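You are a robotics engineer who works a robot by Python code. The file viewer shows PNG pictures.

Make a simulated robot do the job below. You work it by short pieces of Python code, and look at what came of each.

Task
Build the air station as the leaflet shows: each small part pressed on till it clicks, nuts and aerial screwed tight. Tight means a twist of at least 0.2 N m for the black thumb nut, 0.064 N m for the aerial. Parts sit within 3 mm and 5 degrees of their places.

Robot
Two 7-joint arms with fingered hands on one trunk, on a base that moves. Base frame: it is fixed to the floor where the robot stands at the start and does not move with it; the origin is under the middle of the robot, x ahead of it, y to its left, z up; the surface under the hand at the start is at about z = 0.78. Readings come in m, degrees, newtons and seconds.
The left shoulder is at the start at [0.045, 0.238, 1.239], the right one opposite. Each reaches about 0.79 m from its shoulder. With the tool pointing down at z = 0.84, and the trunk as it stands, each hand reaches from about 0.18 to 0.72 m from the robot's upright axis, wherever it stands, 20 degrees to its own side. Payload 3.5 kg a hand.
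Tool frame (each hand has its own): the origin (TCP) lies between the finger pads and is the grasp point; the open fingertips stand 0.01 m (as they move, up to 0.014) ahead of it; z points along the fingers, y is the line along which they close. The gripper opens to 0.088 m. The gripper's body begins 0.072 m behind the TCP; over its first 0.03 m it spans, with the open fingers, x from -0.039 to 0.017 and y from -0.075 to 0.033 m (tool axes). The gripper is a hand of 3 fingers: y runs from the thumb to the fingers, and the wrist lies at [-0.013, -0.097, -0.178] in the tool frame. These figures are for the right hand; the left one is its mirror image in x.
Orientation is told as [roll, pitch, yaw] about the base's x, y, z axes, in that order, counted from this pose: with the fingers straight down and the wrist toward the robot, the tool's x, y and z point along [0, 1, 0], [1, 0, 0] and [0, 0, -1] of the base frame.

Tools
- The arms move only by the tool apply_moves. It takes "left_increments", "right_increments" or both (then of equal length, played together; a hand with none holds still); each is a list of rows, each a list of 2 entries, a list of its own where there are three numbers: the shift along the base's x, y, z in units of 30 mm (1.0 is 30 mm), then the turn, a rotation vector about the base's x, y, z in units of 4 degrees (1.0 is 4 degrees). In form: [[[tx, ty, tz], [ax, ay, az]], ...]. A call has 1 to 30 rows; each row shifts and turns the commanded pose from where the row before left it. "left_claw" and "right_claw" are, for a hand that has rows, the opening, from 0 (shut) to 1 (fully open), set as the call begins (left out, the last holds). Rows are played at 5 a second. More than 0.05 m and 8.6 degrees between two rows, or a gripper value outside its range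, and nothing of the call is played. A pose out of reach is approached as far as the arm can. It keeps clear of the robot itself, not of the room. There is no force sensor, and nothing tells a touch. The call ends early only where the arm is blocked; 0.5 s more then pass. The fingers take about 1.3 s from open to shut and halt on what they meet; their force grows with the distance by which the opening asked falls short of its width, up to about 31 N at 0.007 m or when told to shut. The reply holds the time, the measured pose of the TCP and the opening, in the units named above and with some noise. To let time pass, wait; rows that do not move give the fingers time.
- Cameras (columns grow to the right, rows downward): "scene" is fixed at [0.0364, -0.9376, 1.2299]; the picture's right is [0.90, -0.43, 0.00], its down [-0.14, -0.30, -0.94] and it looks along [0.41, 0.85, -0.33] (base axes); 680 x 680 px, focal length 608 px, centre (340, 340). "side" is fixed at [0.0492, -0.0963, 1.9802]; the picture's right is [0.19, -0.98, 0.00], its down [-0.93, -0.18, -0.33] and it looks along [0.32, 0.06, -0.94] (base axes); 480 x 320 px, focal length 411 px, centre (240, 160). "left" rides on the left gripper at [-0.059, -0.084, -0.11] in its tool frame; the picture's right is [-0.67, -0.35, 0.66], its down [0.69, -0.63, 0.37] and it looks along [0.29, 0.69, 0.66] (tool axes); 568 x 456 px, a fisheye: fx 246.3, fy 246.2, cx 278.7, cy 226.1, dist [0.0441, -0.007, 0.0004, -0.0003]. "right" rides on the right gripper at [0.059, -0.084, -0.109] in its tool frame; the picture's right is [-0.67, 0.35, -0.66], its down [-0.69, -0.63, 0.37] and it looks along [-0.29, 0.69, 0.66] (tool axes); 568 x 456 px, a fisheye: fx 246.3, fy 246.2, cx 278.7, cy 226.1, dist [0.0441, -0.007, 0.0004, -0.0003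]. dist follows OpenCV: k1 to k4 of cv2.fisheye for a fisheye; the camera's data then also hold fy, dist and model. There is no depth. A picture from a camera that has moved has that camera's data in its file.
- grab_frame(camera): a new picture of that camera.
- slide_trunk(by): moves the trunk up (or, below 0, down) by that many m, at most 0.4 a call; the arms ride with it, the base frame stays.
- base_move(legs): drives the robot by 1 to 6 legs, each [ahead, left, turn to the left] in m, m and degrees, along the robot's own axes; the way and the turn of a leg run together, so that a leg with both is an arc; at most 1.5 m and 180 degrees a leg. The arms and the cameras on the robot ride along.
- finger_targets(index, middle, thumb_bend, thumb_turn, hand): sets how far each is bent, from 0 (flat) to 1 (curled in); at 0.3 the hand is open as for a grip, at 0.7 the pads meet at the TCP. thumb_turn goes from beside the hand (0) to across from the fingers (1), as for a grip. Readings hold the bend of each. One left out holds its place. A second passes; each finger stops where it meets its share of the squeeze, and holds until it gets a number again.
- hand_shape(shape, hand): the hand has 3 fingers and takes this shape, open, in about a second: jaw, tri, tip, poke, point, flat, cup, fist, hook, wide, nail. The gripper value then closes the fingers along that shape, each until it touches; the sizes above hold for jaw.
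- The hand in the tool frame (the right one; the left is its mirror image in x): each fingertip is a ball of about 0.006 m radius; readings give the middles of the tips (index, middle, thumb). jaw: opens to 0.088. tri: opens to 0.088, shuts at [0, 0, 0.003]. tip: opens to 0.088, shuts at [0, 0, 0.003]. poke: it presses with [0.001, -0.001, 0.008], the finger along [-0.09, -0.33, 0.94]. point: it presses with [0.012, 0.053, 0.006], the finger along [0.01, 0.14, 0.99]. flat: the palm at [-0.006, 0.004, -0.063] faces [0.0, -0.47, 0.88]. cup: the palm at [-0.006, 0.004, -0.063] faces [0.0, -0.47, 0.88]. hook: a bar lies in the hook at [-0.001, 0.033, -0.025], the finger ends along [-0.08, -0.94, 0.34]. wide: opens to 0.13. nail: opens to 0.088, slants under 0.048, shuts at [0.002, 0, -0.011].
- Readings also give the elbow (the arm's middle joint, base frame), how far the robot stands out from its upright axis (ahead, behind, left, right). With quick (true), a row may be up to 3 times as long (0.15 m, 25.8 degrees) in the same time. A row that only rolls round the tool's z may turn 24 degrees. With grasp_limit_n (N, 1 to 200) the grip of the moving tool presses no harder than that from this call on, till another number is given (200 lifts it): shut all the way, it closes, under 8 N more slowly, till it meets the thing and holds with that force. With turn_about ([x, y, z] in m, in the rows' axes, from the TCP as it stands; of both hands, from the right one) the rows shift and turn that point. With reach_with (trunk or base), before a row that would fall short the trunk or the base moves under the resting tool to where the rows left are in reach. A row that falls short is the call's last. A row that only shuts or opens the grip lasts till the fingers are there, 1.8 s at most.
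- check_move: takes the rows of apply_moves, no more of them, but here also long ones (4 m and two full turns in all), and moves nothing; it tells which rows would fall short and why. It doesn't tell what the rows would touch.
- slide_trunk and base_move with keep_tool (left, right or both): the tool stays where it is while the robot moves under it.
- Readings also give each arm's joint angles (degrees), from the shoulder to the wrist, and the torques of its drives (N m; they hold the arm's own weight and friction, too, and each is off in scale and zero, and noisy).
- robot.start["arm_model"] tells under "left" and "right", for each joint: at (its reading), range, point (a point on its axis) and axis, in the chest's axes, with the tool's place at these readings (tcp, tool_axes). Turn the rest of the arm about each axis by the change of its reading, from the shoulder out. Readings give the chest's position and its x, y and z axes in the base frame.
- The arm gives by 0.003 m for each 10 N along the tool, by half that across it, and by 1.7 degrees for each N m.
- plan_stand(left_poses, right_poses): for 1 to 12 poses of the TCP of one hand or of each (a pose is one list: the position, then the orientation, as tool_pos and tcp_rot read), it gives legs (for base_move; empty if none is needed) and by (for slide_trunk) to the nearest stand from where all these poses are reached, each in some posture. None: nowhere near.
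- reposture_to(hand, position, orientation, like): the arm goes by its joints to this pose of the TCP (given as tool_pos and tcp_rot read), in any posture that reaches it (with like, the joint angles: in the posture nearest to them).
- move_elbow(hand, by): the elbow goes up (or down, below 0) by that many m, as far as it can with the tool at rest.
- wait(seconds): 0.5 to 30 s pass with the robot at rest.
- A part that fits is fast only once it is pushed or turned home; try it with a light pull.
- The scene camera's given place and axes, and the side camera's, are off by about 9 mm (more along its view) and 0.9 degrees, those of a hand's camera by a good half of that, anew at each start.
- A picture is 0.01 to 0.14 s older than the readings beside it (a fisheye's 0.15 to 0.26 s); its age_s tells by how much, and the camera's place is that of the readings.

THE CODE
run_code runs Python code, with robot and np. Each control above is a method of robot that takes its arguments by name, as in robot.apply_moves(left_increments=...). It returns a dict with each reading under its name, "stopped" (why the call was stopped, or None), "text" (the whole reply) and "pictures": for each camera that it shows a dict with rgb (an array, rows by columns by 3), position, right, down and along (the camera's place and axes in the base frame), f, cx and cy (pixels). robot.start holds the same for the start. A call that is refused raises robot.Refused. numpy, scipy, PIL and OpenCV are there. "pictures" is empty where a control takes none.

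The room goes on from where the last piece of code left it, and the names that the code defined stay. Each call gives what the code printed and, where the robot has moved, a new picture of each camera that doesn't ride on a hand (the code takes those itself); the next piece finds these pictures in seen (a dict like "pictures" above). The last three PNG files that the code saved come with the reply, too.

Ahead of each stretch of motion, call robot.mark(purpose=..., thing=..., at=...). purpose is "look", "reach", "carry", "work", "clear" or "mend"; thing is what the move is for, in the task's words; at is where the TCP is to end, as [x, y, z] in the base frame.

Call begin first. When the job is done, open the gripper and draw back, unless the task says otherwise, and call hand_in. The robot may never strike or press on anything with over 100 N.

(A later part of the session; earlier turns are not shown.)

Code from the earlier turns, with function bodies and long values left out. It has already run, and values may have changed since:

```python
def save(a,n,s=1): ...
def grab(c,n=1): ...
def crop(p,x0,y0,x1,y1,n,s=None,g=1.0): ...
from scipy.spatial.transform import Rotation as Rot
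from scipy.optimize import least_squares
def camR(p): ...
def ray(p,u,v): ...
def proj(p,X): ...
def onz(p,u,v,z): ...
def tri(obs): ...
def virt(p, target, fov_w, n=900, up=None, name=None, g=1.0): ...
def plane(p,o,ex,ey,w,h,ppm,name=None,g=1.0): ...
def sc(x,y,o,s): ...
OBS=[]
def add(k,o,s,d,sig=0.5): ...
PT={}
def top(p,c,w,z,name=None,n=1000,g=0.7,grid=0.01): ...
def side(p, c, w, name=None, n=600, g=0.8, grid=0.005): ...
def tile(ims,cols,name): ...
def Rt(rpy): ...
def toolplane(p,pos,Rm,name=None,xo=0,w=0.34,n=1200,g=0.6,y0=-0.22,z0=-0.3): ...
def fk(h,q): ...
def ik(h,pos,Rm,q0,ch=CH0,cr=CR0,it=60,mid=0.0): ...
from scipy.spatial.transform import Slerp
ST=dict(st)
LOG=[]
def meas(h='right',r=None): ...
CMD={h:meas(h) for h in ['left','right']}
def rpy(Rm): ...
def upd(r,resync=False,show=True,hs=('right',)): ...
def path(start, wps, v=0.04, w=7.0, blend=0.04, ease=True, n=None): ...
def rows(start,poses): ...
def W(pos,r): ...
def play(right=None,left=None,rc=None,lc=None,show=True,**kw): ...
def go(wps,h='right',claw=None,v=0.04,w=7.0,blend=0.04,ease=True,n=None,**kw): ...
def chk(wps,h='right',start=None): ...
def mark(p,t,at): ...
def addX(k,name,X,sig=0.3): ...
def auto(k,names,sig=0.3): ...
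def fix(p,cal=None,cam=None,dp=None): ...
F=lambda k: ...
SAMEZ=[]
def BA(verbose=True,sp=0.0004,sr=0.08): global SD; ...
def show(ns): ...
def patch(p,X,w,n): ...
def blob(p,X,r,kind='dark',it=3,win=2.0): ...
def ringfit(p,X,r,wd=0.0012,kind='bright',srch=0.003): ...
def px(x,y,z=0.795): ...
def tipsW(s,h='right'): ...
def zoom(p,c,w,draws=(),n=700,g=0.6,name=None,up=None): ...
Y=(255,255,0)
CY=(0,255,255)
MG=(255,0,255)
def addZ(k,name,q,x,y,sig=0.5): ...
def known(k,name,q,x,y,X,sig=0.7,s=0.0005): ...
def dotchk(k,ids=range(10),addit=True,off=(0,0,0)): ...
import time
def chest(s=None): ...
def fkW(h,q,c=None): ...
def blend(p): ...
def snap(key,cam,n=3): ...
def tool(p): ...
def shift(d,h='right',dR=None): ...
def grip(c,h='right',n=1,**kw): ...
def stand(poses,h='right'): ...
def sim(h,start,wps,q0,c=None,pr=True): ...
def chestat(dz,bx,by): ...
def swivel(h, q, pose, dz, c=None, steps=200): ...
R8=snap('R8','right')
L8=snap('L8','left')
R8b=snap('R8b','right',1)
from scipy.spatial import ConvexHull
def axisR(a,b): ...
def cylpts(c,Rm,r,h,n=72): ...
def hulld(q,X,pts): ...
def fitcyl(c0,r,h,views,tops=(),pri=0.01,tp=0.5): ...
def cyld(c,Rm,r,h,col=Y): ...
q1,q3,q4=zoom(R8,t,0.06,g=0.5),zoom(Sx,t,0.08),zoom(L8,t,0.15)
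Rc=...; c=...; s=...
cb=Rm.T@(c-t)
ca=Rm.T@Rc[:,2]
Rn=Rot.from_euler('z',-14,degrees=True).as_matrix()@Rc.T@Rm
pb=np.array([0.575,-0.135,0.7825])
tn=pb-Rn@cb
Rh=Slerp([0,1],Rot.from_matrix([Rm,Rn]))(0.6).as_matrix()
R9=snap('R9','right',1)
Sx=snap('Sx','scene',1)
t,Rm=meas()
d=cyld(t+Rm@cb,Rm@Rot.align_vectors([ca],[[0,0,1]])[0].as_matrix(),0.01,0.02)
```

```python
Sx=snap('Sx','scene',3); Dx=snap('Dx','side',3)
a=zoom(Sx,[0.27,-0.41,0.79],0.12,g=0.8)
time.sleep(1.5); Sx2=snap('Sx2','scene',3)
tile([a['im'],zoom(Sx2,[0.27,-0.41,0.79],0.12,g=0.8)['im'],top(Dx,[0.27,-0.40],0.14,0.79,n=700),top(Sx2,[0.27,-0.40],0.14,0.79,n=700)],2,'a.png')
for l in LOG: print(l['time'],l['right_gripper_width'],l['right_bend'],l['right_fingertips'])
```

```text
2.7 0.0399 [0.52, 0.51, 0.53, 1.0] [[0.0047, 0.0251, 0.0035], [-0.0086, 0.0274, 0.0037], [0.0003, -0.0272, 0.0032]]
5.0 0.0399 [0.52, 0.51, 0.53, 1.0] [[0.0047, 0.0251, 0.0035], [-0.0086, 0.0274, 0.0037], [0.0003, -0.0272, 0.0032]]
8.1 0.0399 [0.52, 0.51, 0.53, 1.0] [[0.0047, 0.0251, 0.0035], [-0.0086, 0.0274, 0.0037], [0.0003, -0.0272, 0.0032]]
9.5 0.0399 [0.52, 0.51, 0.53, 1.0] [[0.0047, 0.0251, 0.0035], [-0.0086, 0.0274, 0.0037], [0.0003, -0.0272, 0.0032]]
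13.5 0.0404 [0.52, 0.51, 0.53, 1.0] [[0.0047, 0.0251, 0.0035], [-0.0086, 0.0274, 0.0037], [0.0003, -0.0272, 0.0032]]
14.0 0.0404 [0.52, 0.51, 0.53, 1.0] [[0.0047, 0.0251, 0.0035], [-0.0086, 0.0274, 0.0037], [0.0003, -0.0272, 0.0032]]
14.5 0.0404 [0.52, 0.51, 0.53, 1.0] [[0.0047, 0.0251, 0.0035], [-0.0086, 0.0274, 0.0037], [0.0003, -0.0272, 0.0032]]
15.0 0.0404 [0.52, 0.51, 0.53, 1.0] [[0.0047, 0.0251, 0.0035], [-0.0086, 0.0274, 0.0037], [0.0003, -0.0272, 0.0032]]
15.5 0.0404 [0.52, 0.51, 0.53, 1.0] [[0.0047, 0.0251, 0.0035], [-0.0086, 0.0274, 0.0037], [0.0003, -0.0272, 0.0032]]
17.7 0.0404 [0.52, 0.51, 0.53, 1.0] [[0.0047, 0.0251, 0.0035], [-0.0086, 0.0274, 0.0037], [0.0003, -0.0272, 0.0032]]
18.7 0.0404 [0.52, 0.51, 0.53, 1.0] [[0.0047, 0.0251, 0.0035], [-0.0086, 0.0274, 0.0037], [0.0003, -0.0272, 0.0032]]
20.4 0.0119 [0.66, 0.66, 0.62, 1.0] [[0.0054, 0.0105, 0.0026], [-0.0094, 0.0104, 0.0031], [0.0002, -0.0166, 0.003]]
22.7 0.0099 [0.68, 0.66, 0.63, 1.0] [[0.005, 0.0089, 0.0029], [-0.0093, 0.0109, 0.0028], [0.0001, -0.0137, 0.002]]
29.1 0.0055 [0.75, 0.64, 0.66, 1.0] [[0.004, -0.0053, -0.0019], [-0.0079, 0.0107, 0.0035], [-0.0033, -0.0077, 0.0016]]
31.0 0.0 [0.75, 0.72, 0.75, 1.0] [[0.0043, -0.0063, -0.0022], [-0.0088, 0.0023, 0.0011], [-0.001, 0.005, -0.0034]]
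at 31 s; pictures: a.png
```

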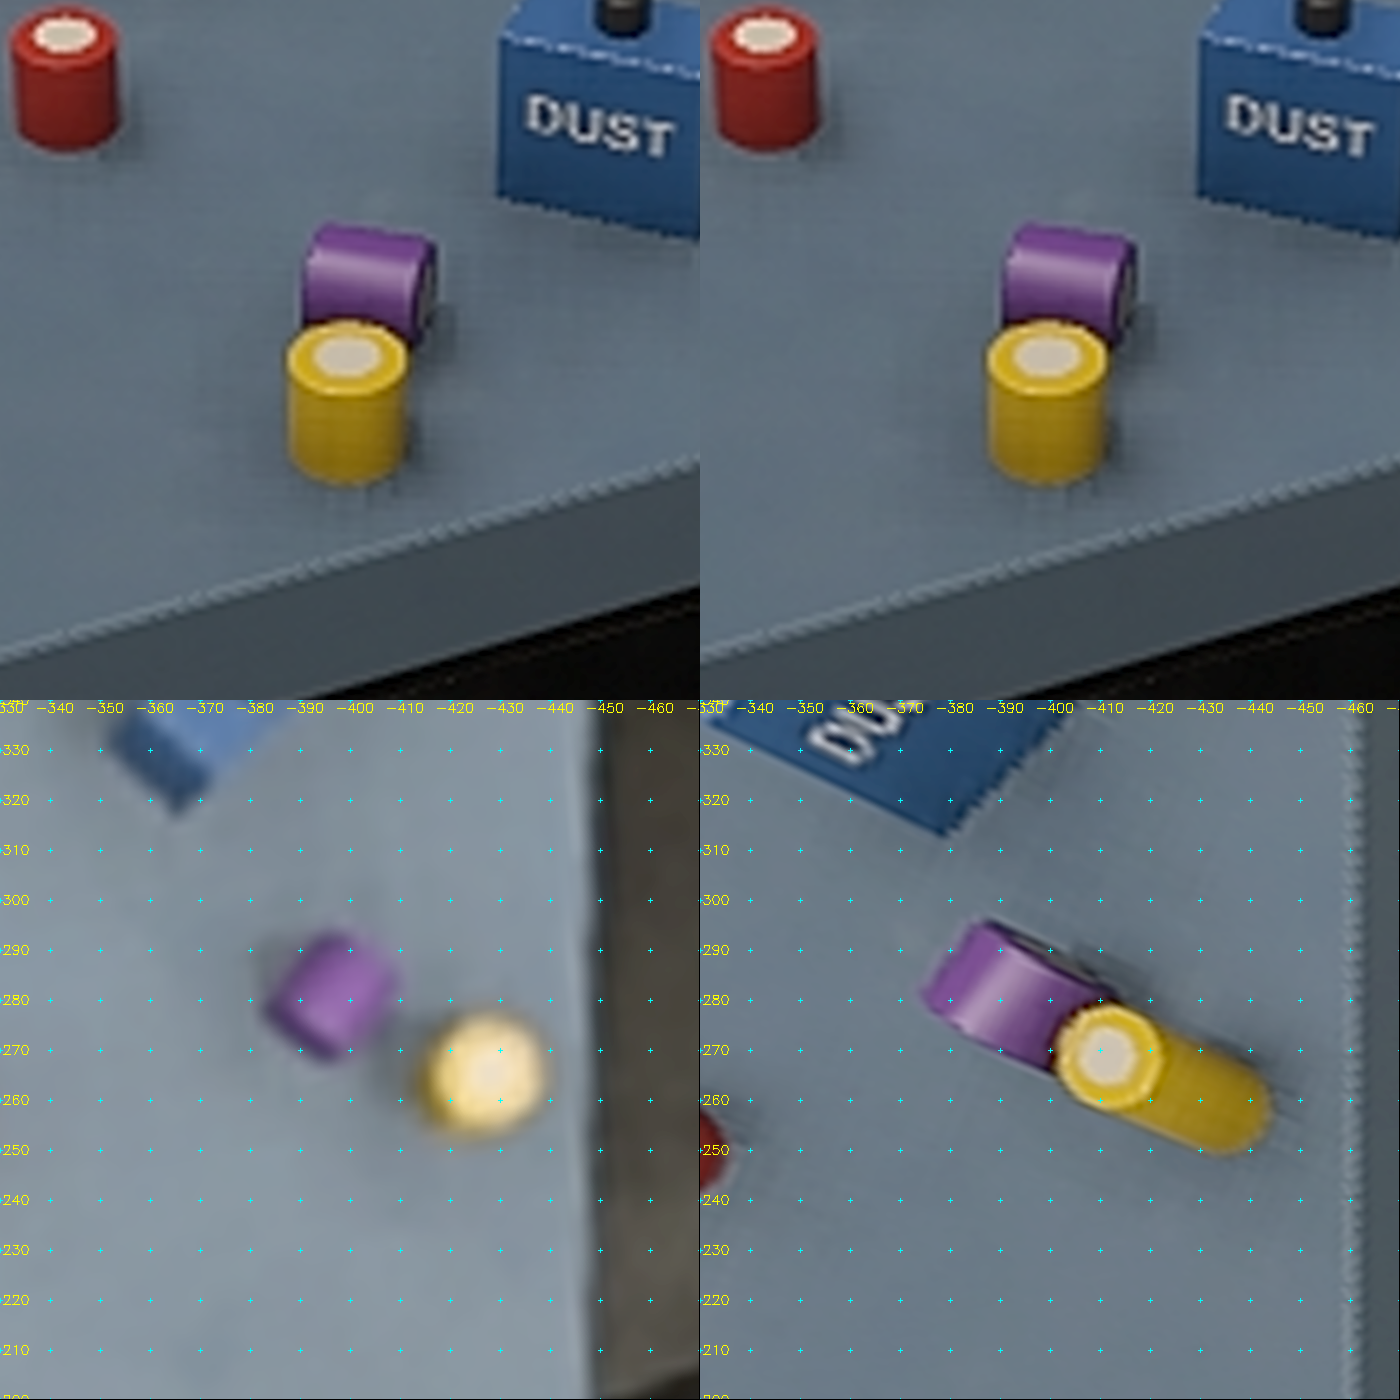

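```python
Xs=blob(Sx2,[0.263,-0.4245,0.8007],0.006,'white',win=1.5); print(Xs)
for n in ['pur','yel']:
    OBS[:]=[(o[0],o[1]+'_old',*o[2:]) if o[1]==n else o for o in OBS]; PT[n+'_old']=PT[n]
SAMEZ[:]=[[n+'_old' if n in('pur','yel') else n for n in g] for g in SAMEZ]
PT['yel']=Xs
GO=np.array([-0.0015,-0.0005,0])
Rg=Rt([0,0,-35]); tg=PT['yel']-Rg@GO
wp=[W([0.565,-0.125,0.93],[-8,0,-10]),W([0.30,-0.39,0.93],[0,0,-35]),W([tg[0],tg[1],0.88],Rg),W([tg[0],tg[1],0.822],Rg)]
q=sim('right',CMD['right'],wp,ST['right_joint angles']); chk(wp)
sim('right',wp[-1],[W([tg[0],tg[1],0.798],Rg),W([tg[0],tg[1],0.9],Rg),W([0.36,-0.1,0.95],[0,0,-10]),W([0.36,0.15,0.95],[0,0,0]),W([0.29,0.4,0.96],[0,0,10]),W([0.29,0.4,0.815],[0,0,10])],q);
```

```text
[ 0.2634 -0.424   0.8007]
[ 0.565 -0.125  0.93 ] [ -8.   0. -10.] q [53, 54, -24, 83, 67, -95, 59] el [ 0.21 -0.19  1.04] min elz 1.00 err 0.000
[ 0.3  -0.39  0.93] [  0.   0. -35.] q [-22, 73, 37, 99, 82, -77, 52] el [-0.06 -0.28  1.07] min elz 1.04 err 0.000
[ 0.265 -0.423  0.88 ] [  0.   0. -35.] q [-23, 65, 37, 94, 79, -71, 40] el [-0.09 -0.27  1.04] min elz 1.04 err 0.000
[ 0.265 -0.423  0.822] [  0.   0. -35.] q [-19, 60, 30, 90, 72, -64, 36] el [-0.08 -0.25  1.01] min elz 1.01 err 0.000
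every row is in reach
right fingertips at the last pose, as now bent (base frame): [[0.261, -0.416, 0.824], [0.26, -0.431, 0.82], [0.267, -0.426, 0.825]]
[ 0.265 -0.423  0.798] [  0.   0. -35.] q [-17, 58, 28, 88, 69, -62, 34] el [-0.08 -0.25  1.  ] min elz 1.00 err 0.000
[ 0.265 -0.423  0.9  ] [  0.   0. -35.] q [-25, 67, 39, 95, 81, -73, 41] el [-0.09 -0.27  1.05] min elz 1.01 err 0.000
[ 0.36 -0.1   0.95] [  0.   0. -10.] q [15, 90, -7, 133, 80, -84, 87] el [ 0.05 -0.29  1.13] min elz 1.05 err 0.000
[0.36 0.15 0.95] [0. 0. 0.] q [67, 48, -53, 135, 91, -132, 133] el [ 0.26 -0.14  1.06] min elz 1.06 err 0.000
[0.29 0.4  0.96] [ 0.  0. 10.] q [90, 5, -67, 106, 96, -139, 150] el [0.3  0.11 1.09] min elz 1.06 err 0.000
[0.29  0.4   0.815] [ 0.  0. 10.] q [73, 2, -81, 98, 65, -119, 137] el [0.27 0.09 1.  ] min elz 1.00 err 0.000
at 31 s; pictures: scene, side
```

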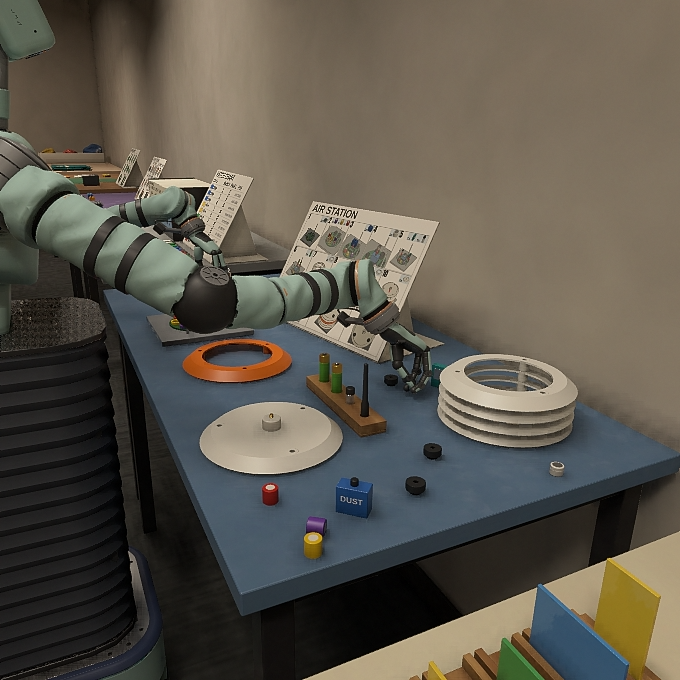

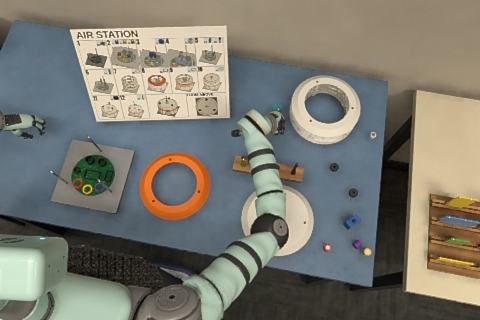

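```python
mark('reach','yellow gas sensor',[tg[0],tg[1],0.798])
wp=[W([0.57,-0.125,0.94],[-8,0,-10]),W([0.33,-0.37,0.94],[0,0,-35]),W([tg[0],tg[1],0.88],Rg),W([tg[0],tg[1],0.824],Rg)]
go(wp,claw=0.42,v=0.045,blend=0.05)
R10=snap('R10','right'); X=blob(R10,PT['yel'],0.006,'white',win=1.5); t,Rm=tool(R10); print(X,t,Rm.T@(X-t),ST['right_fingertips'])
Xr=blob(R10,PT['red'],0.006,'white',win=1.5); print('red',Xr-PT['red'])
def tipd(p,r=0.0055):
    t,Rm=tool(p); return [('ball',t+Rm@np.array(f),r,CY) for f in p['st'][p['cam']+'_fingertips']]
zoom(R10,X,0.12,cyld(X-[0,0,0.02],np.eye(3),0.01,0.02)+tipd(R10),n=900,name='a.png'); save(R10['rgb'],'b.png',2)
```

```text
t35.5 right [ 0.2636 -0.4225  0.8229] [  0.    0.1 -34.9] err mm [-1.1  0.6 -1.1] w 0.0351 q [-20, 61, 30, 90, 72, -64, 36] el [-0.09, -0.26, 1.01]
[ 0.2628 -0.4227  0.8007] [ 0.2634 -0.4223  0.823 ] [-0.0007 -0.0002  0.0223] [[0.0054, 0.0243, 0.0033], [-0.009, 0.0243, 0.0032], [0.0004, -0.0253, 0.003]]
red [-0.0011  0.002   0.    ]
at 36 s; pictures: scene, side, a.png, b.png
```

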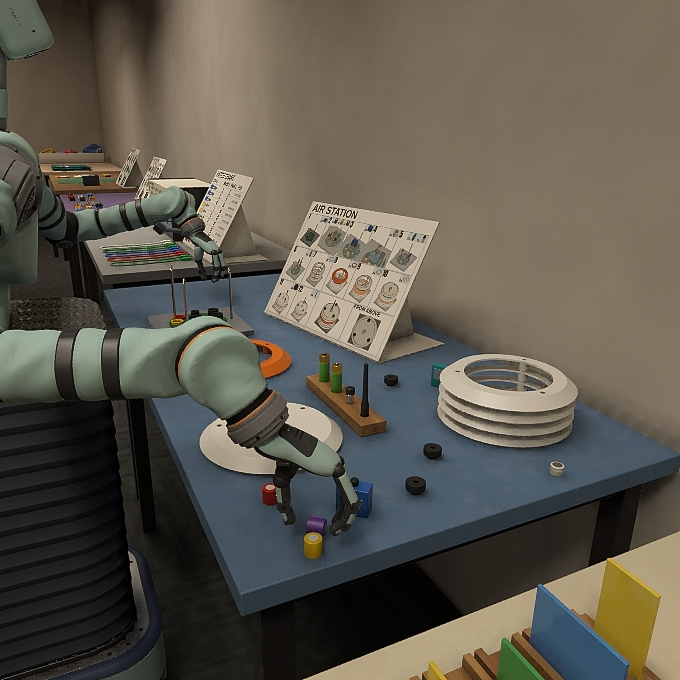

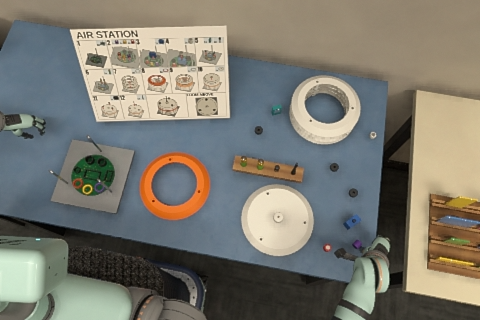

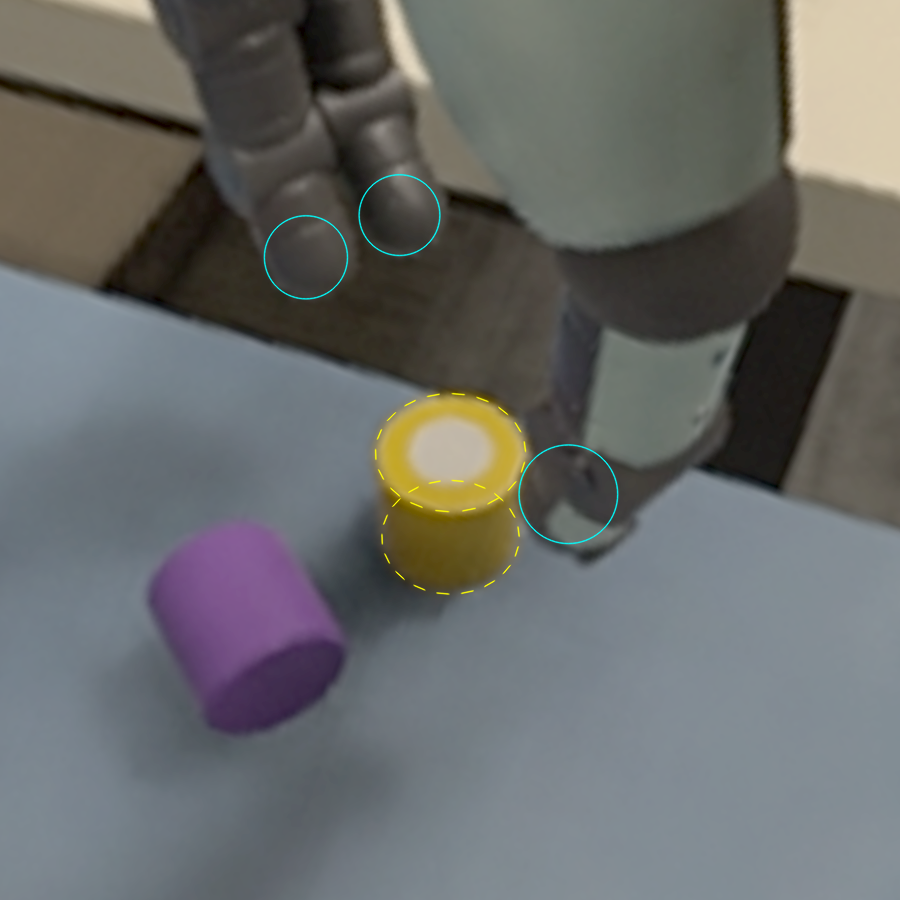

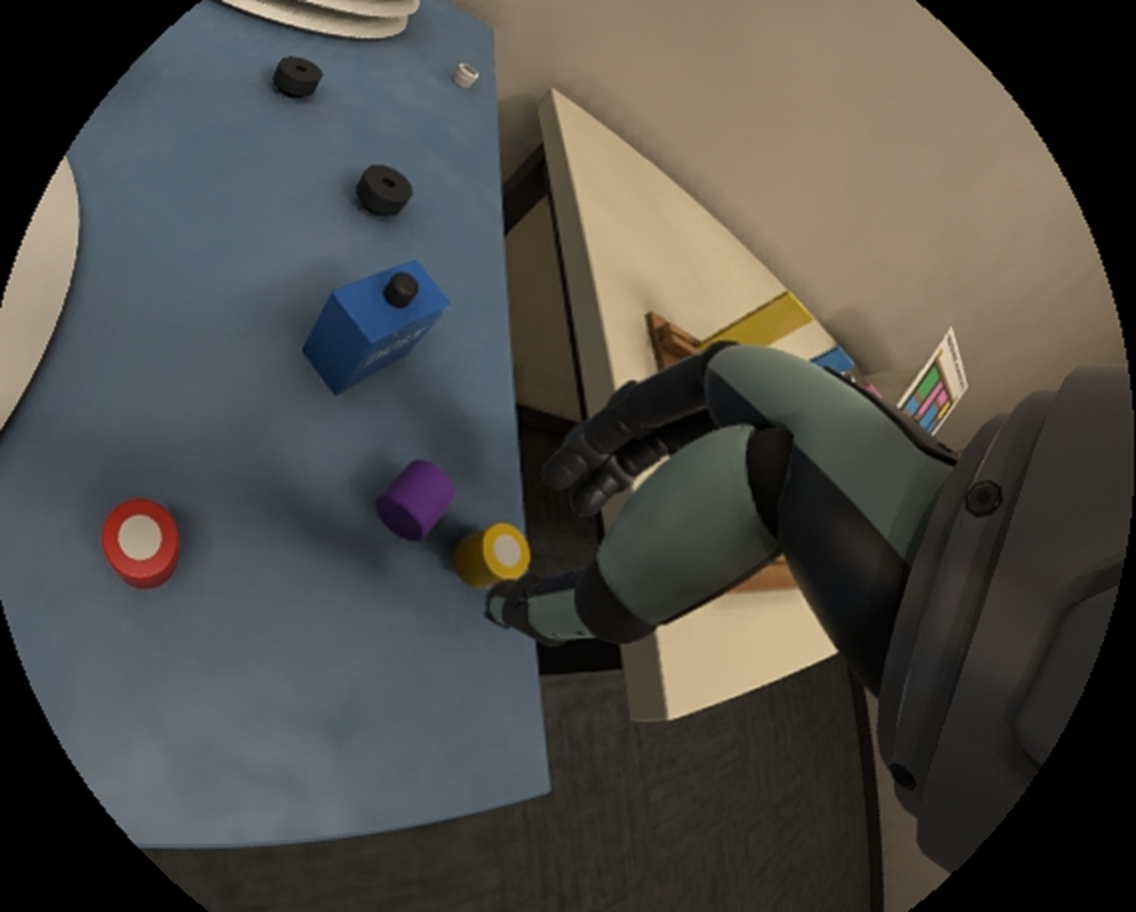

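```python
addX('R10','red',Xr); addX('R10','yel',X); addX('Sx2','yel',Xs)
d=Rm@np.array([0.0008,0.0003,0]); go([shift([d[0],d[1],-0.025])],v=0.012)
grip(0.168); print(ST['right_fingertips'],ST['right_bend'])
R11=snap('R11','right',1)
mark('carry','yellow gas sensor',[0.29,0.40,0.815])
go([shift([0,0,0.015])],v=0.008); print(ST['right_fingertips'],ST['right_bend'])
R12=snap('R12','right',1); Sx=snap('Sx','scene',1)
def inhand(p,c_t,r,h): 
    t,Rm=tool(p); return cyld(t+Rm@np.array(c_t),np.eye(3),r,h)
tile([zoom(p,tool(p)[0]-[0,0,0.005],0.06,inhand(p,[-0.0015,-0.0005,0.0173],0.01,0.02)+tipd(p),g=0.7)['im'] for p in (R11,R12)]+[zoom(Sx,meas()[0],0.07,inhand(R12,[-0.0015,-0.0005,0.0173],0.01,0.02)+tipd(R12))['im']],2,'a.png')
```

```text
t36.7 right [ 0.2652 -0.4222  0.799 ] [  0.    0.1 -34.9] err mm [-0.2  0.4  0. ] w 0.0351 q [-18, 59, 27, 88, 69, -61, 35] el [-0.08, -0.25, 1.0]
t38.0 right [ 0.2652 -0.4223  0.7991] [  0.    0.1 -34.9] err mm [-0.2  0.3  0.1] w 0.0166 q [-18, 59, 27, 88, 69, -61, 35] el [-0.08, -0.25, 1.0]
[[0.0052, 0.0118, 0.003], [-0.0107, 0.0125, 0.004], [0.0003, -0.0127, 0.0026]] [0.65, 0.63, 0.62, 1.0]
t39.3 right [ 0.2645 -0.422   0.8131] [  0.    0.1 -34.9] err mm [-0.9  0.6 -0.9] w 0.0163 q [-19, 60, 29, 90, 71, -63, 36] el [-0.08, -0.25, 1.01]
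[[0.0057, 0.013, 0.0031], [-0.0093, 0.0143, 0.0021], [0.0002, -0.0139, 0.0019]] [0.64, 0.63, 0.62, 1.0]
at 39 s; pictures: scene, side, a.png
```

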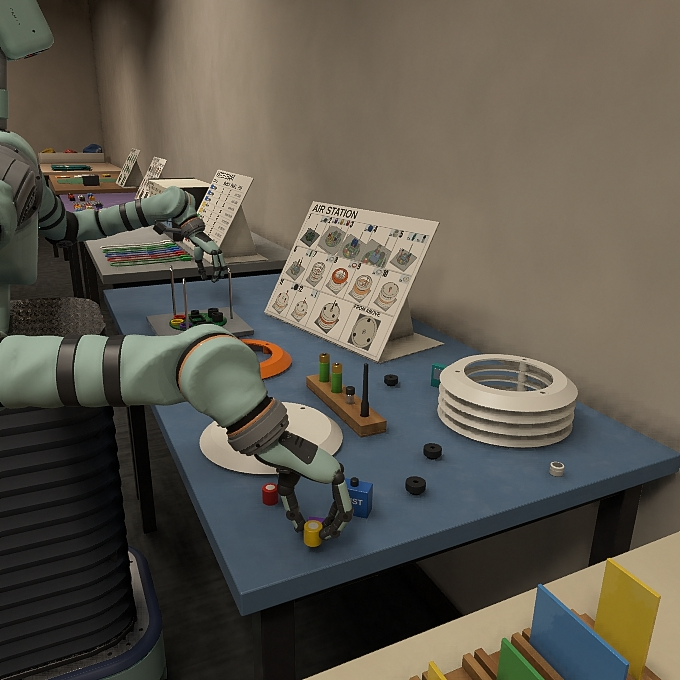

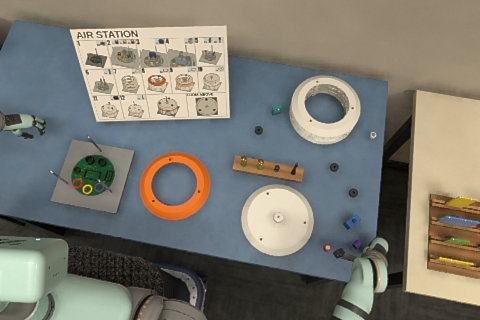

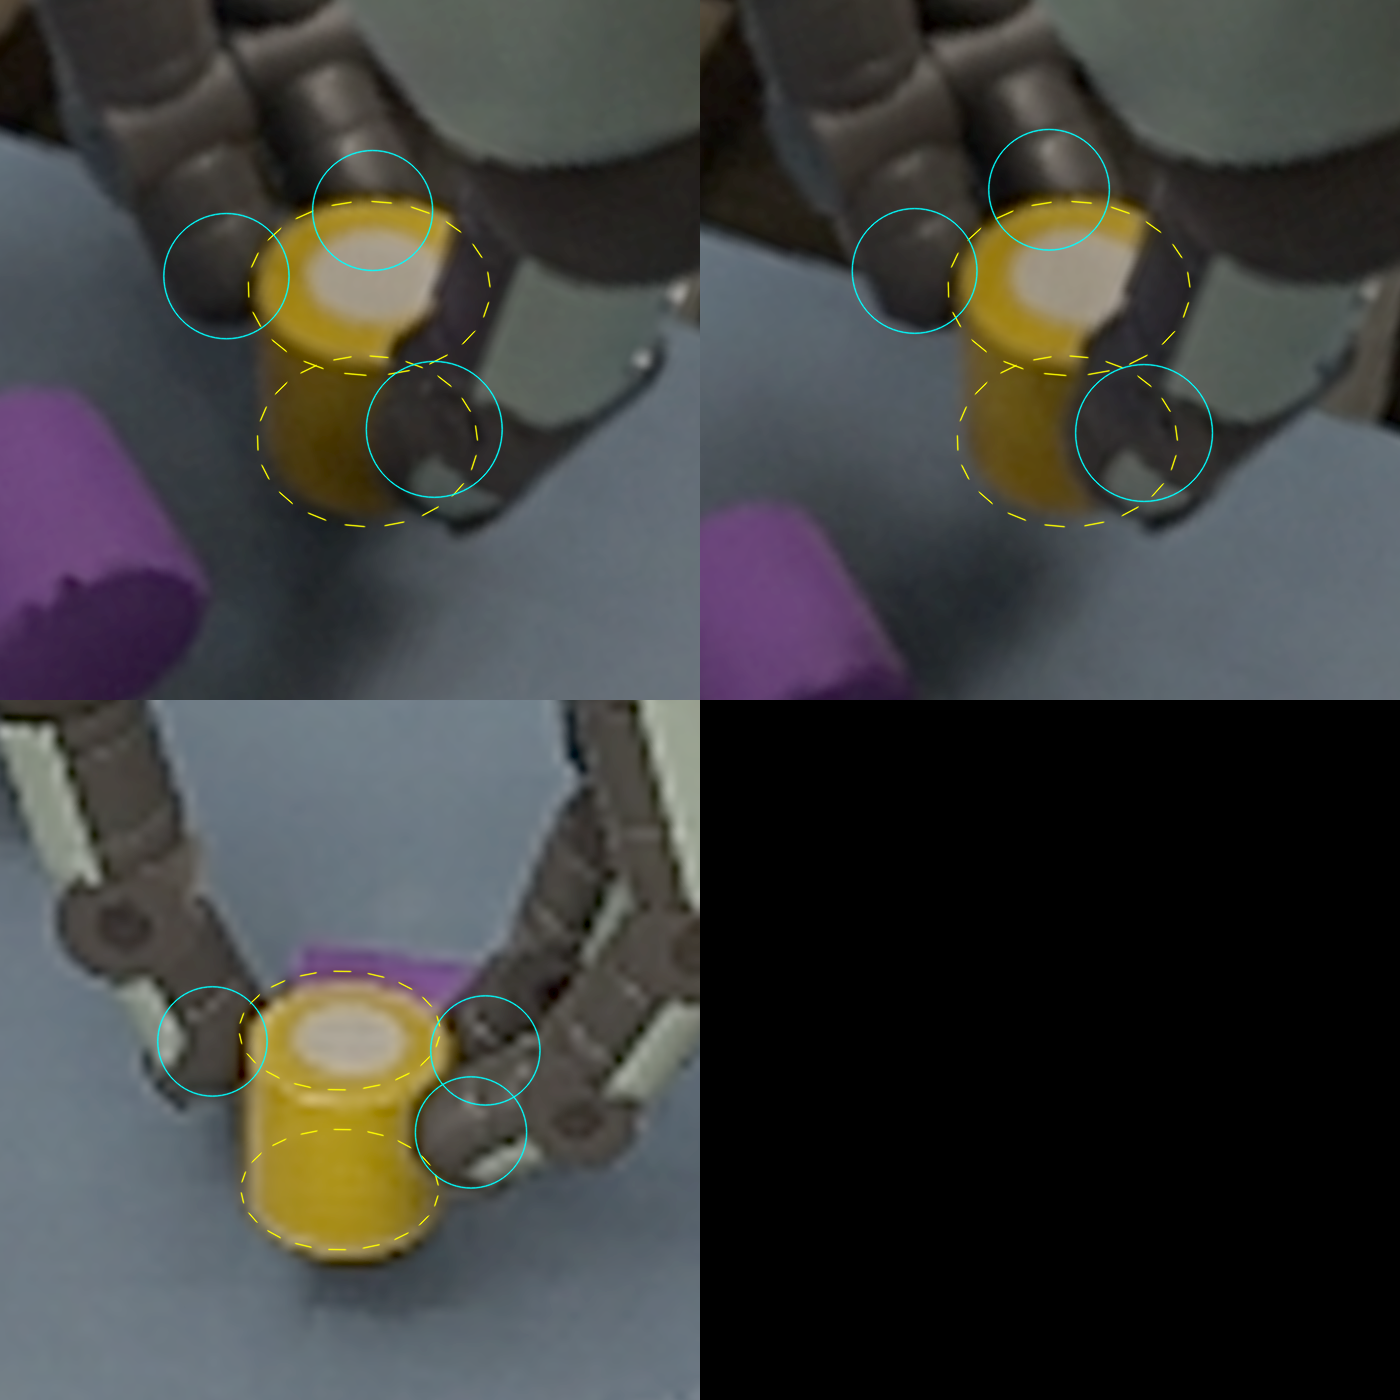

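```python
Rp=Rt([0,0,10]); sk=PT['s_yel']; tp=sk-Rp@np.array([-0.0018,0,0])
wp=[W([CMD['right'][0][0]+0.01,-0.42,0.90],Rg),W([0.42,-0.2,0.96],[0,0,-20]),W([0.42,0.12,0.96],[0,0,0]),W([tp[0],tp[1],0.965],Rp),W([tp[0],tp[1],0.89],Rp)]
q=sim('right',CMD['right'],wp,ST['right_joint angles'])
rr=chk(wp+[W([tp[0],tp[1],0.81],Rp)])
if 'every row' in rr['text']:
    go(wp,v=0.045,blend=0.05); print(ST['right_bend'])
    R13=snap('R13','right'); L13=snap('L13','left')
    save(R13['rgb'],'a.png',2)
    tile([top(R13,[0.336,0.4],0.15,0.797,n=800),zoom(R13,tool(R13)[0]-[0,0,0.005],0.06,inhand(R13,[-0.0015,-0.0005,0.0173],0.01,0.02),g=0.7)['im']],2,'b.png')
```

```text
[ 0.275 -0.42   0.9  ] [  0.   0. -35.] q [-23, 69, 37, 94, 81, -72, 43] el [-0.08 -0.27  1.06] min elz 1.02 err 0.000
[ 0.42 -0.2   0.96] [  0.   0. -20.] q [20, 85, -6, 111, 83, -85, 75] el [ 0.06 -0.28  1.11] min elz 1.06 err 0.000
[0.42 0.12 0.96] [0. 0. 0.] q [63, 50, -44, 124, 85, -122, 112] el [ 0.24 -0.15  1.05] min elz 1.05 err 0.000
[0.29  0.402 0.965] [ 0.  0. 10.] q [91, 5, -67, 106, 96, -138, 149] el [0.3  0.11 1.1 ] min elz 1.05 err 0.000
[0.29  0.402 0.89 ] [ 0.  0. 10.] q [81, 3, -74, 103, 80, -131, 143] el [0.28 0.1  1.04] min elz 1.04 err 0.000
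every row is in reach
right fingertips at the last pose, as now bent (base frame): [[0.301, 0.41, 0.807], [0.304, 0.396, 0.807], [0.275, 0.4, 0.808]]
t45.7 right [0.2895 0.4014 0.8902] [0.2 0.  9.9] err mm [-0.2 -0.4  0.2] w 0.0137 q [88, 5, -79, 104, 83, -124, 146] el [0.29, 0.1, 1.07]
[0.64, 0.63, 0.64, 1.0]
at 46 s; pictures: scene, side, a.png, b.png
```

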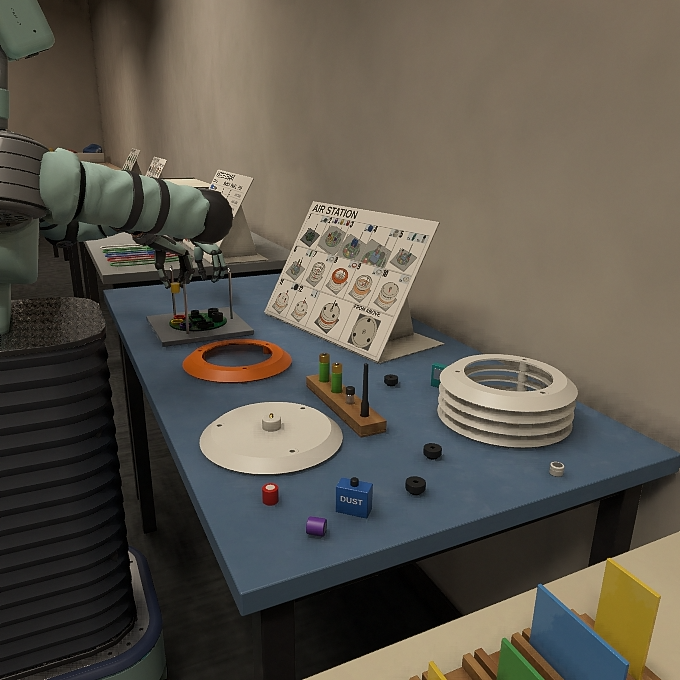

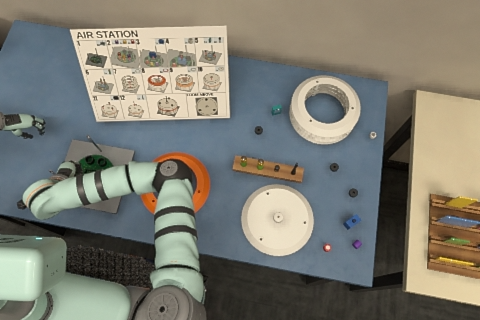

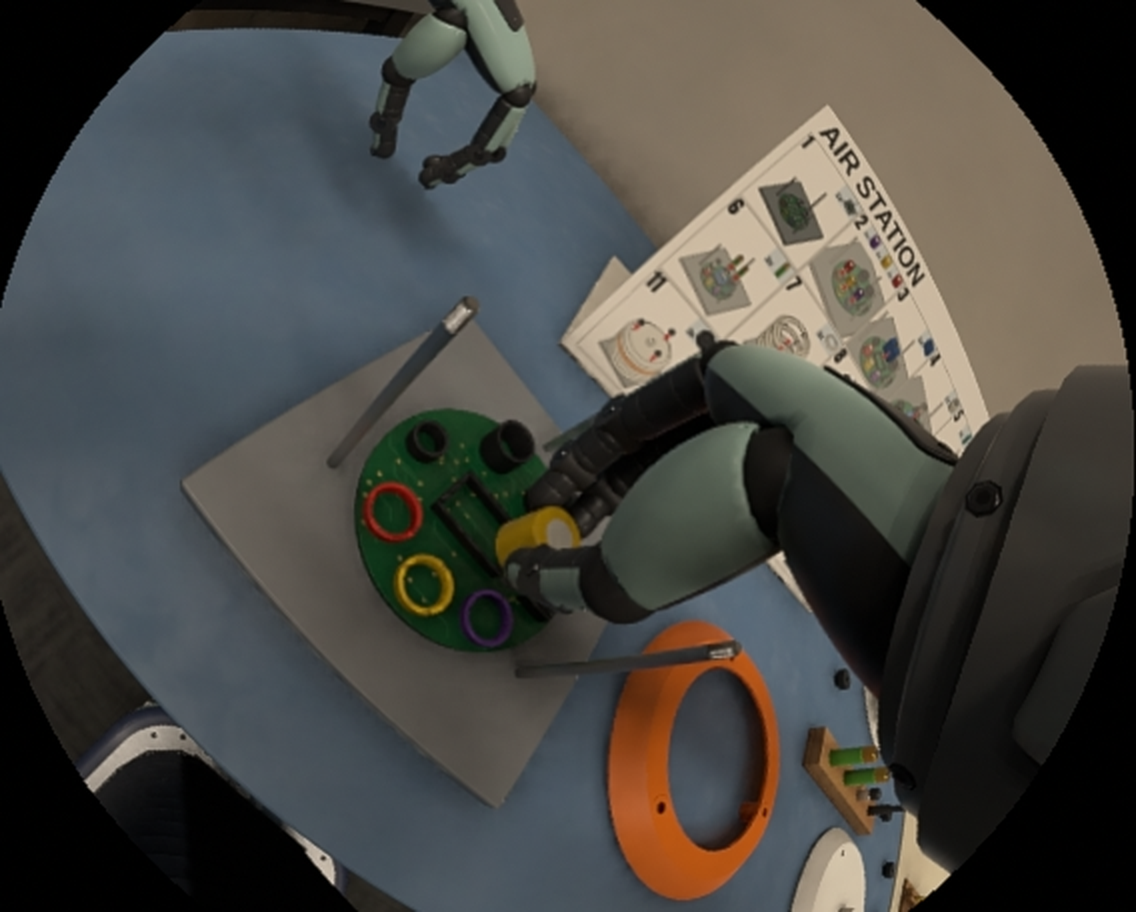

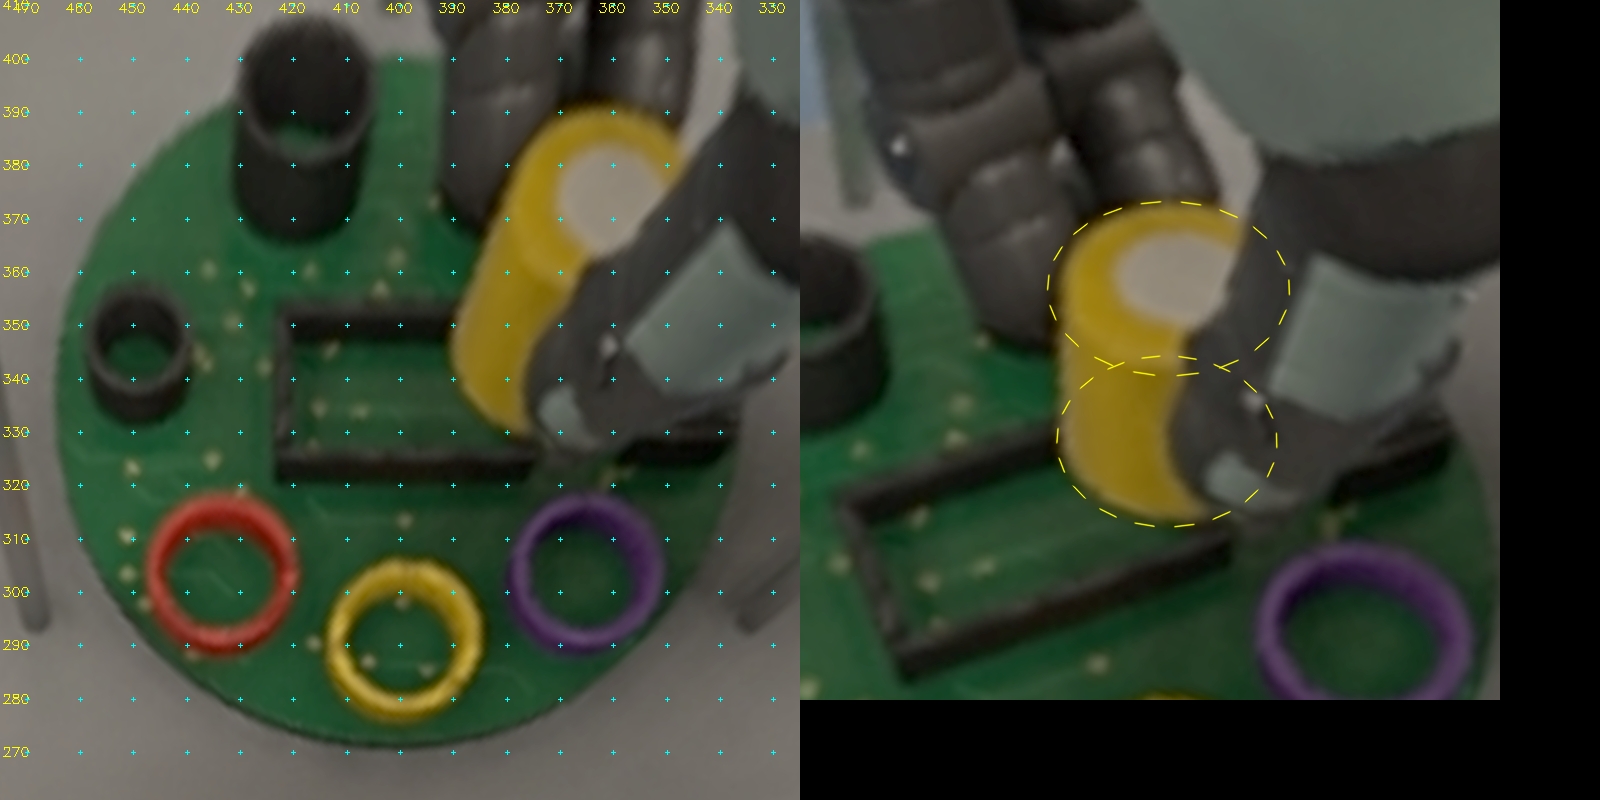

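```python
from scipy.ndimage import gaussian_filter, map_coordinates
def regdots(k,ids=None,srch=0.004,pr=True,th=6):
    p=F(k); ids=[n for n in PT if n[0]=='d' and n[1:].isdigit()] if ids is None else ids
    C=np.array([0.336,0.4,PT['d1'][2]]); n=600; w=0.15; ppm=n/w; im=patch(p,C,w,n)
    g=im[...,0]-0.5*im[...,2]; g=gaussian_filter(g,0.0006*ppm)-gaussian_filter(g,0.0016*ppm)
    green=gaussian_filter(((im[...,1]>im[...,0]*1.12)&(im[...,1]>im[...,2]*1.1)).astype(float),0.002*ppm)
    g=np.clip(g,-3,12)*(green>0.45)
    ij=np.array([[(C[0]-PT[m][0])*ppm+(n-1)/2,(C[1]-PT[m][1])*ppm+(n-1)/2] for m in ids]); s=int(srch*ppm)
    best=max(((map_coordinates(g,(ij+[a,b]).T,order=1).sum(),a,b) for a in range(-s,s+1) for b in range(-s,s+1)))
    out=[]
    for m,q in zip(ids,ij+best[1:]):
        i,j=np.round(q).astype(int); sub=g[i-4:i+5,j-4:j+5]; a,b=np.unravel_index(sub.argmax(),sub.shape)
        if sub.max()<th*0.5 or min(a,b)==0 or max(a,b)==8: continue
        X=np.array([C[0]-(i+a-4-(n-1)/2)/ppm,C[1]-(j+b-4-(n-1)/2)/ppm,C[2]]); X2=blob(p,X,0.001,'gold',it=2,win=1.7)
        if np.linalg.norm(X2-X)<0.0007: addX(k,m,X2,0.3); out.append((m,((X2-PT[m])[:2]*1000).round(1).tolist()))
    if pr: print(k,out)
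    return out
for i,(x,y) in enumerate([(0.3105,0.451),(0.3035,0.451),(0.2905,0.416),(0.3425,0.4253),(0.3505,0.4313),(0.3605,0.4168)]):
    PT['d%d'%(10+i)]=np.array([x+0.0008,y-0.0009,PT['d1'][2]])
SAMEZ[0]=['d%d'%i for i in range(16)]
for k in ['R13','L13','L4','L1','L2']: regdots(k)
def rims(k,names,pr=True):
    for n in names:
        r={'s_probe':0.0082,'s_b1':0.0106,'s_b2':0.0106}.get(n,0.0125)
        X=ringfit(F(k),PT[n],r,0.001,'bright',0.003); addX(k,n,X,0.4)
        if pr: print(k,n,((X-PT[n])*1000).round(1))
rims('R13',['s_red','s_yel','s_pur']); rims('L4',['s_red','s_probe','s_b1'])
add('R13',(0,0),2,dict(rodA0=(334,463),rodB0=(520,670),pl3=(182,484),pl2=(497,807)),0.8)
auto('R13',['oh3'])
BA(sp=0.0006,verbose=['R13','L13','L4','L1','L2']); show(['d1','s_red','s_yel','s_pur','s_probe','s_b1','s_b2','pl0','rodA','red','yel'])
tile([top(F('R13'),[0.336,0.4],0.15,PT['s_yel'][2],n=800),top(F('L13'),[0.336,0.4],0.15,PT['s_yel'][2],n=800)],2,'a.png')
```

```text
R13 [('d1', [-0.6, 0.5]), ('d2', [-0.9, 0.6]), ('d4', [-1.0, 0.6]), ('d8', [-1.3, 0.6]), ('d9', [-1.2, 0.4]), ('d13', [-1.5, 1.0]), ('d14', [-1.2, 1.0]), ('d15', [-1.5, 1.1])]
L13 [('d1', [0.2, -1.0]), ('d2', [-0.2, -0.9]), ('d3', [-0.2, -0.9]), ('d8', [-0.1, -0.9]), ('d9', [-0.0, -0.9]), ('d13', [-0.6, -0.4]), ('d14', [-0.1, -0.7])]
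L4 [('d2', [-0.3, -1.9]), ('d3', [-0.2, -2.2]), ('d6', [-0.4, -1.8]), ('d13', [-0.8, -1.7]), ('d14', [-0.3, -2.0]), ('d15', [-1.1, -1.6])]
L1 [('d1', [0.1, 0.1]), ('d2', [0.1, 0.1]), ('d3', [-0.2, -0.3]), ('d4', [-0.0, 0.1]), ('d5', [-0.0, -0.0]), ('d6', [-0.2, 0.0]), ('d7', [0.0, -0.0]), ('d8', [-0.2, -0.1]), ('d9', [0.0, 0.1]), ('d10', [0.2, 0.2]), ('d11', [0.3, -0.1]), ('d13', [-0.3, 0.7]), ('d14', [-0.1, 0.3])]
L2 [('d0', [-0.2, 0.3]), ('d1', [-0.1, -0.2]), ('d2', [-0.1, -0.2]), ('d3', [0.2, 0.4]), ('d4', [0.0, -0.0]), ('d5', [0.0, 0.1]), ('d6', [0.2, -0.0]), ('d7', [0.0, 0.0]), ('d8', [0.2, 0.1]), ('d9', [-0.0, -0.1]), ('d10', [-0.1, 0.4]), ('d11', [0.5, 0.4]), ('d13', [-0.6, 0.2]), ('d14', [-0.1, 0.2])]
R13 s_red [-1.3  0.7  0. ]
R13 s_yel [-1.5  0.6  0. ]
R13 s_pur [-1.3  0.6  0. ]
L4 s_red [-0.4 -1.9  0. ]
L4 s_probe [-0.4 -1.7  0. ]
L4 s_b1 [-0.7 -2.   0. ]
R13 oh3 [-1.5 -1.7]
scene [ 3.1  5.2 15.6] [-0.14  0.57 -0.61] sd [0.8 1.  1. ]
side [ 2.3 -2.8 13. ] [ 0.29  0.17 -0.07] sd [3.5 3.7 1.4]
left [-4.   3.  -2.3] [-0.01 -0.22 -0.34] sd [0.5 0.5 1.1]
right [ 0.8  2.4 -1.6] [-0.27 -0.25  0.53] sd [0.4 0.4 0.7]
R13 rms 0.27 [0.5 0.1 0.6] [0.02 0.03 0.  ] [('rodB0', [-0.8, 1.0])]
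L13 rms 0.05 [ 0.1  0.1 -0.1] [-0.    0.01  0.  ] []
L4 rms 0.08 [0.1 0.6 0.2] [-0.04 -0.    0.02] []
L1 rms 0.24 [-0.3 -0.2  0.3] [ 0.05 -0.04  0.02] []
L2 rms 0.24 [-0.1 -0.1 -0.4] [ 0.02  0.04 -0.03] [('pl2', [-1.1, 0.0]), ('pl3', [0.5, -0.9])]
d1 [0.3623 0.4005 0.7982] [0.7 0.5 0.7]
s_red [0.3015 0.4332 0.8039] [0.7 0.5 0.8]
s_yel [0.2894 0.4002 0.8039] [0.7 0.5 0.8]
s_pur [0.3013 0.3671 0.8039] [0.7 0.6 0.8]
s_probe [0.3403 0.4476 0.8071] [0.7 0.7 1. ]
s_b1 [0.3759 0.4192 0.8158] [0.7 0.7 0.9]
s_b2 [0.3765 0.3809 0.8158] [0.8 0.6 0.9]
pl0 [0.4345 0.4993 0.7927] [0.9 0.9 0.9]
rodA [0.297  0.4675 0.9138] [0.9 0.7 0.9]
red [ 0.254  -0.3124  0.8004] [0.6 0.6 0.7]
yel [ 0.2634 -0.4237  0.8005] [0.6 0.7 0.6]
at 46 s; pictures: a.png
```

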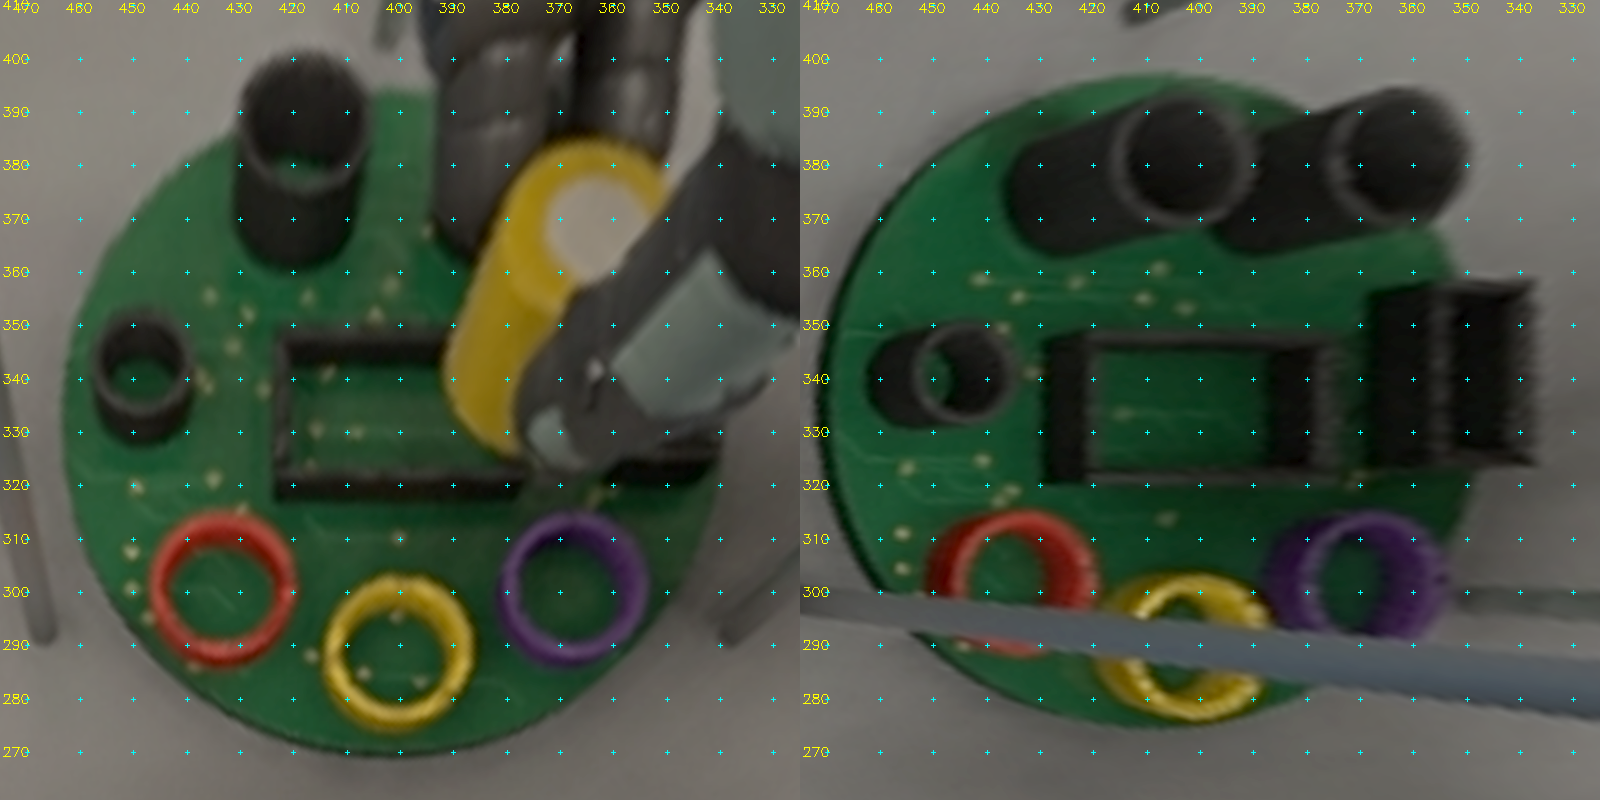

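```python
sk=PT['s_yel']; t,Rm=tool(F('R13')); b=t+Rm@np.array([-0.0022,-0.0003,0.0178]); print(b)
go([shift(sk+[0,0,0.003]-b)],v=0.02)
def two(kr,kl,rimn=()):
    snap(kr,'right'); snap(kl,'left')
    for k in (kr,kl): 
        o=regdots(k,pr=False); print(k,len(o),'dots',np.mean([x[1] for x in o],0) if o else '')
    rims(kr,rimn,False); BA(sp=0.0006,verbose=False)
    return F(kr),F(kl)
Ra,La=two('R14','L14',['s_red'])
t,Rm=tool(Ra); b=t+Rm@np.array([-0.0022,-0.0003,0.0178]); print(b,PT['s_yel'])
d=cyld(b,np.eye(3),0.01,0.02,CY)+[('circ',PT['s_yel'],0.0108,MG),('circ',PT['s_yel'],0.0138,MG)]
qa,qb=zoom(Ra,b+[0,0,0.005],0.05,d,g=0.7),zoom(La,b+[0,0,0.005],0.05,d,g=0.7)
tile([qa['im'],qb['im']],2,'a.png')
```

```text
[0.2892 0.3998 0.8723]
t47.3 right [0.2891 0.4035 0.8243] [0.1 0.  9.9] err mm [-0.8  1.3 -0.3] w 0.0113 q [81, 3, -85, 100, 70, -116, 142] el [0.28, 0.1, 1.04]
R14 1 dots [-2.3  1.3]
L14 6 dots [ 0.1 -0.1]
[0.2892 0.3998 0.8076] [0.2891 0.4002 0.8035]
at 47 s; pictures: scene, side, a.png
```

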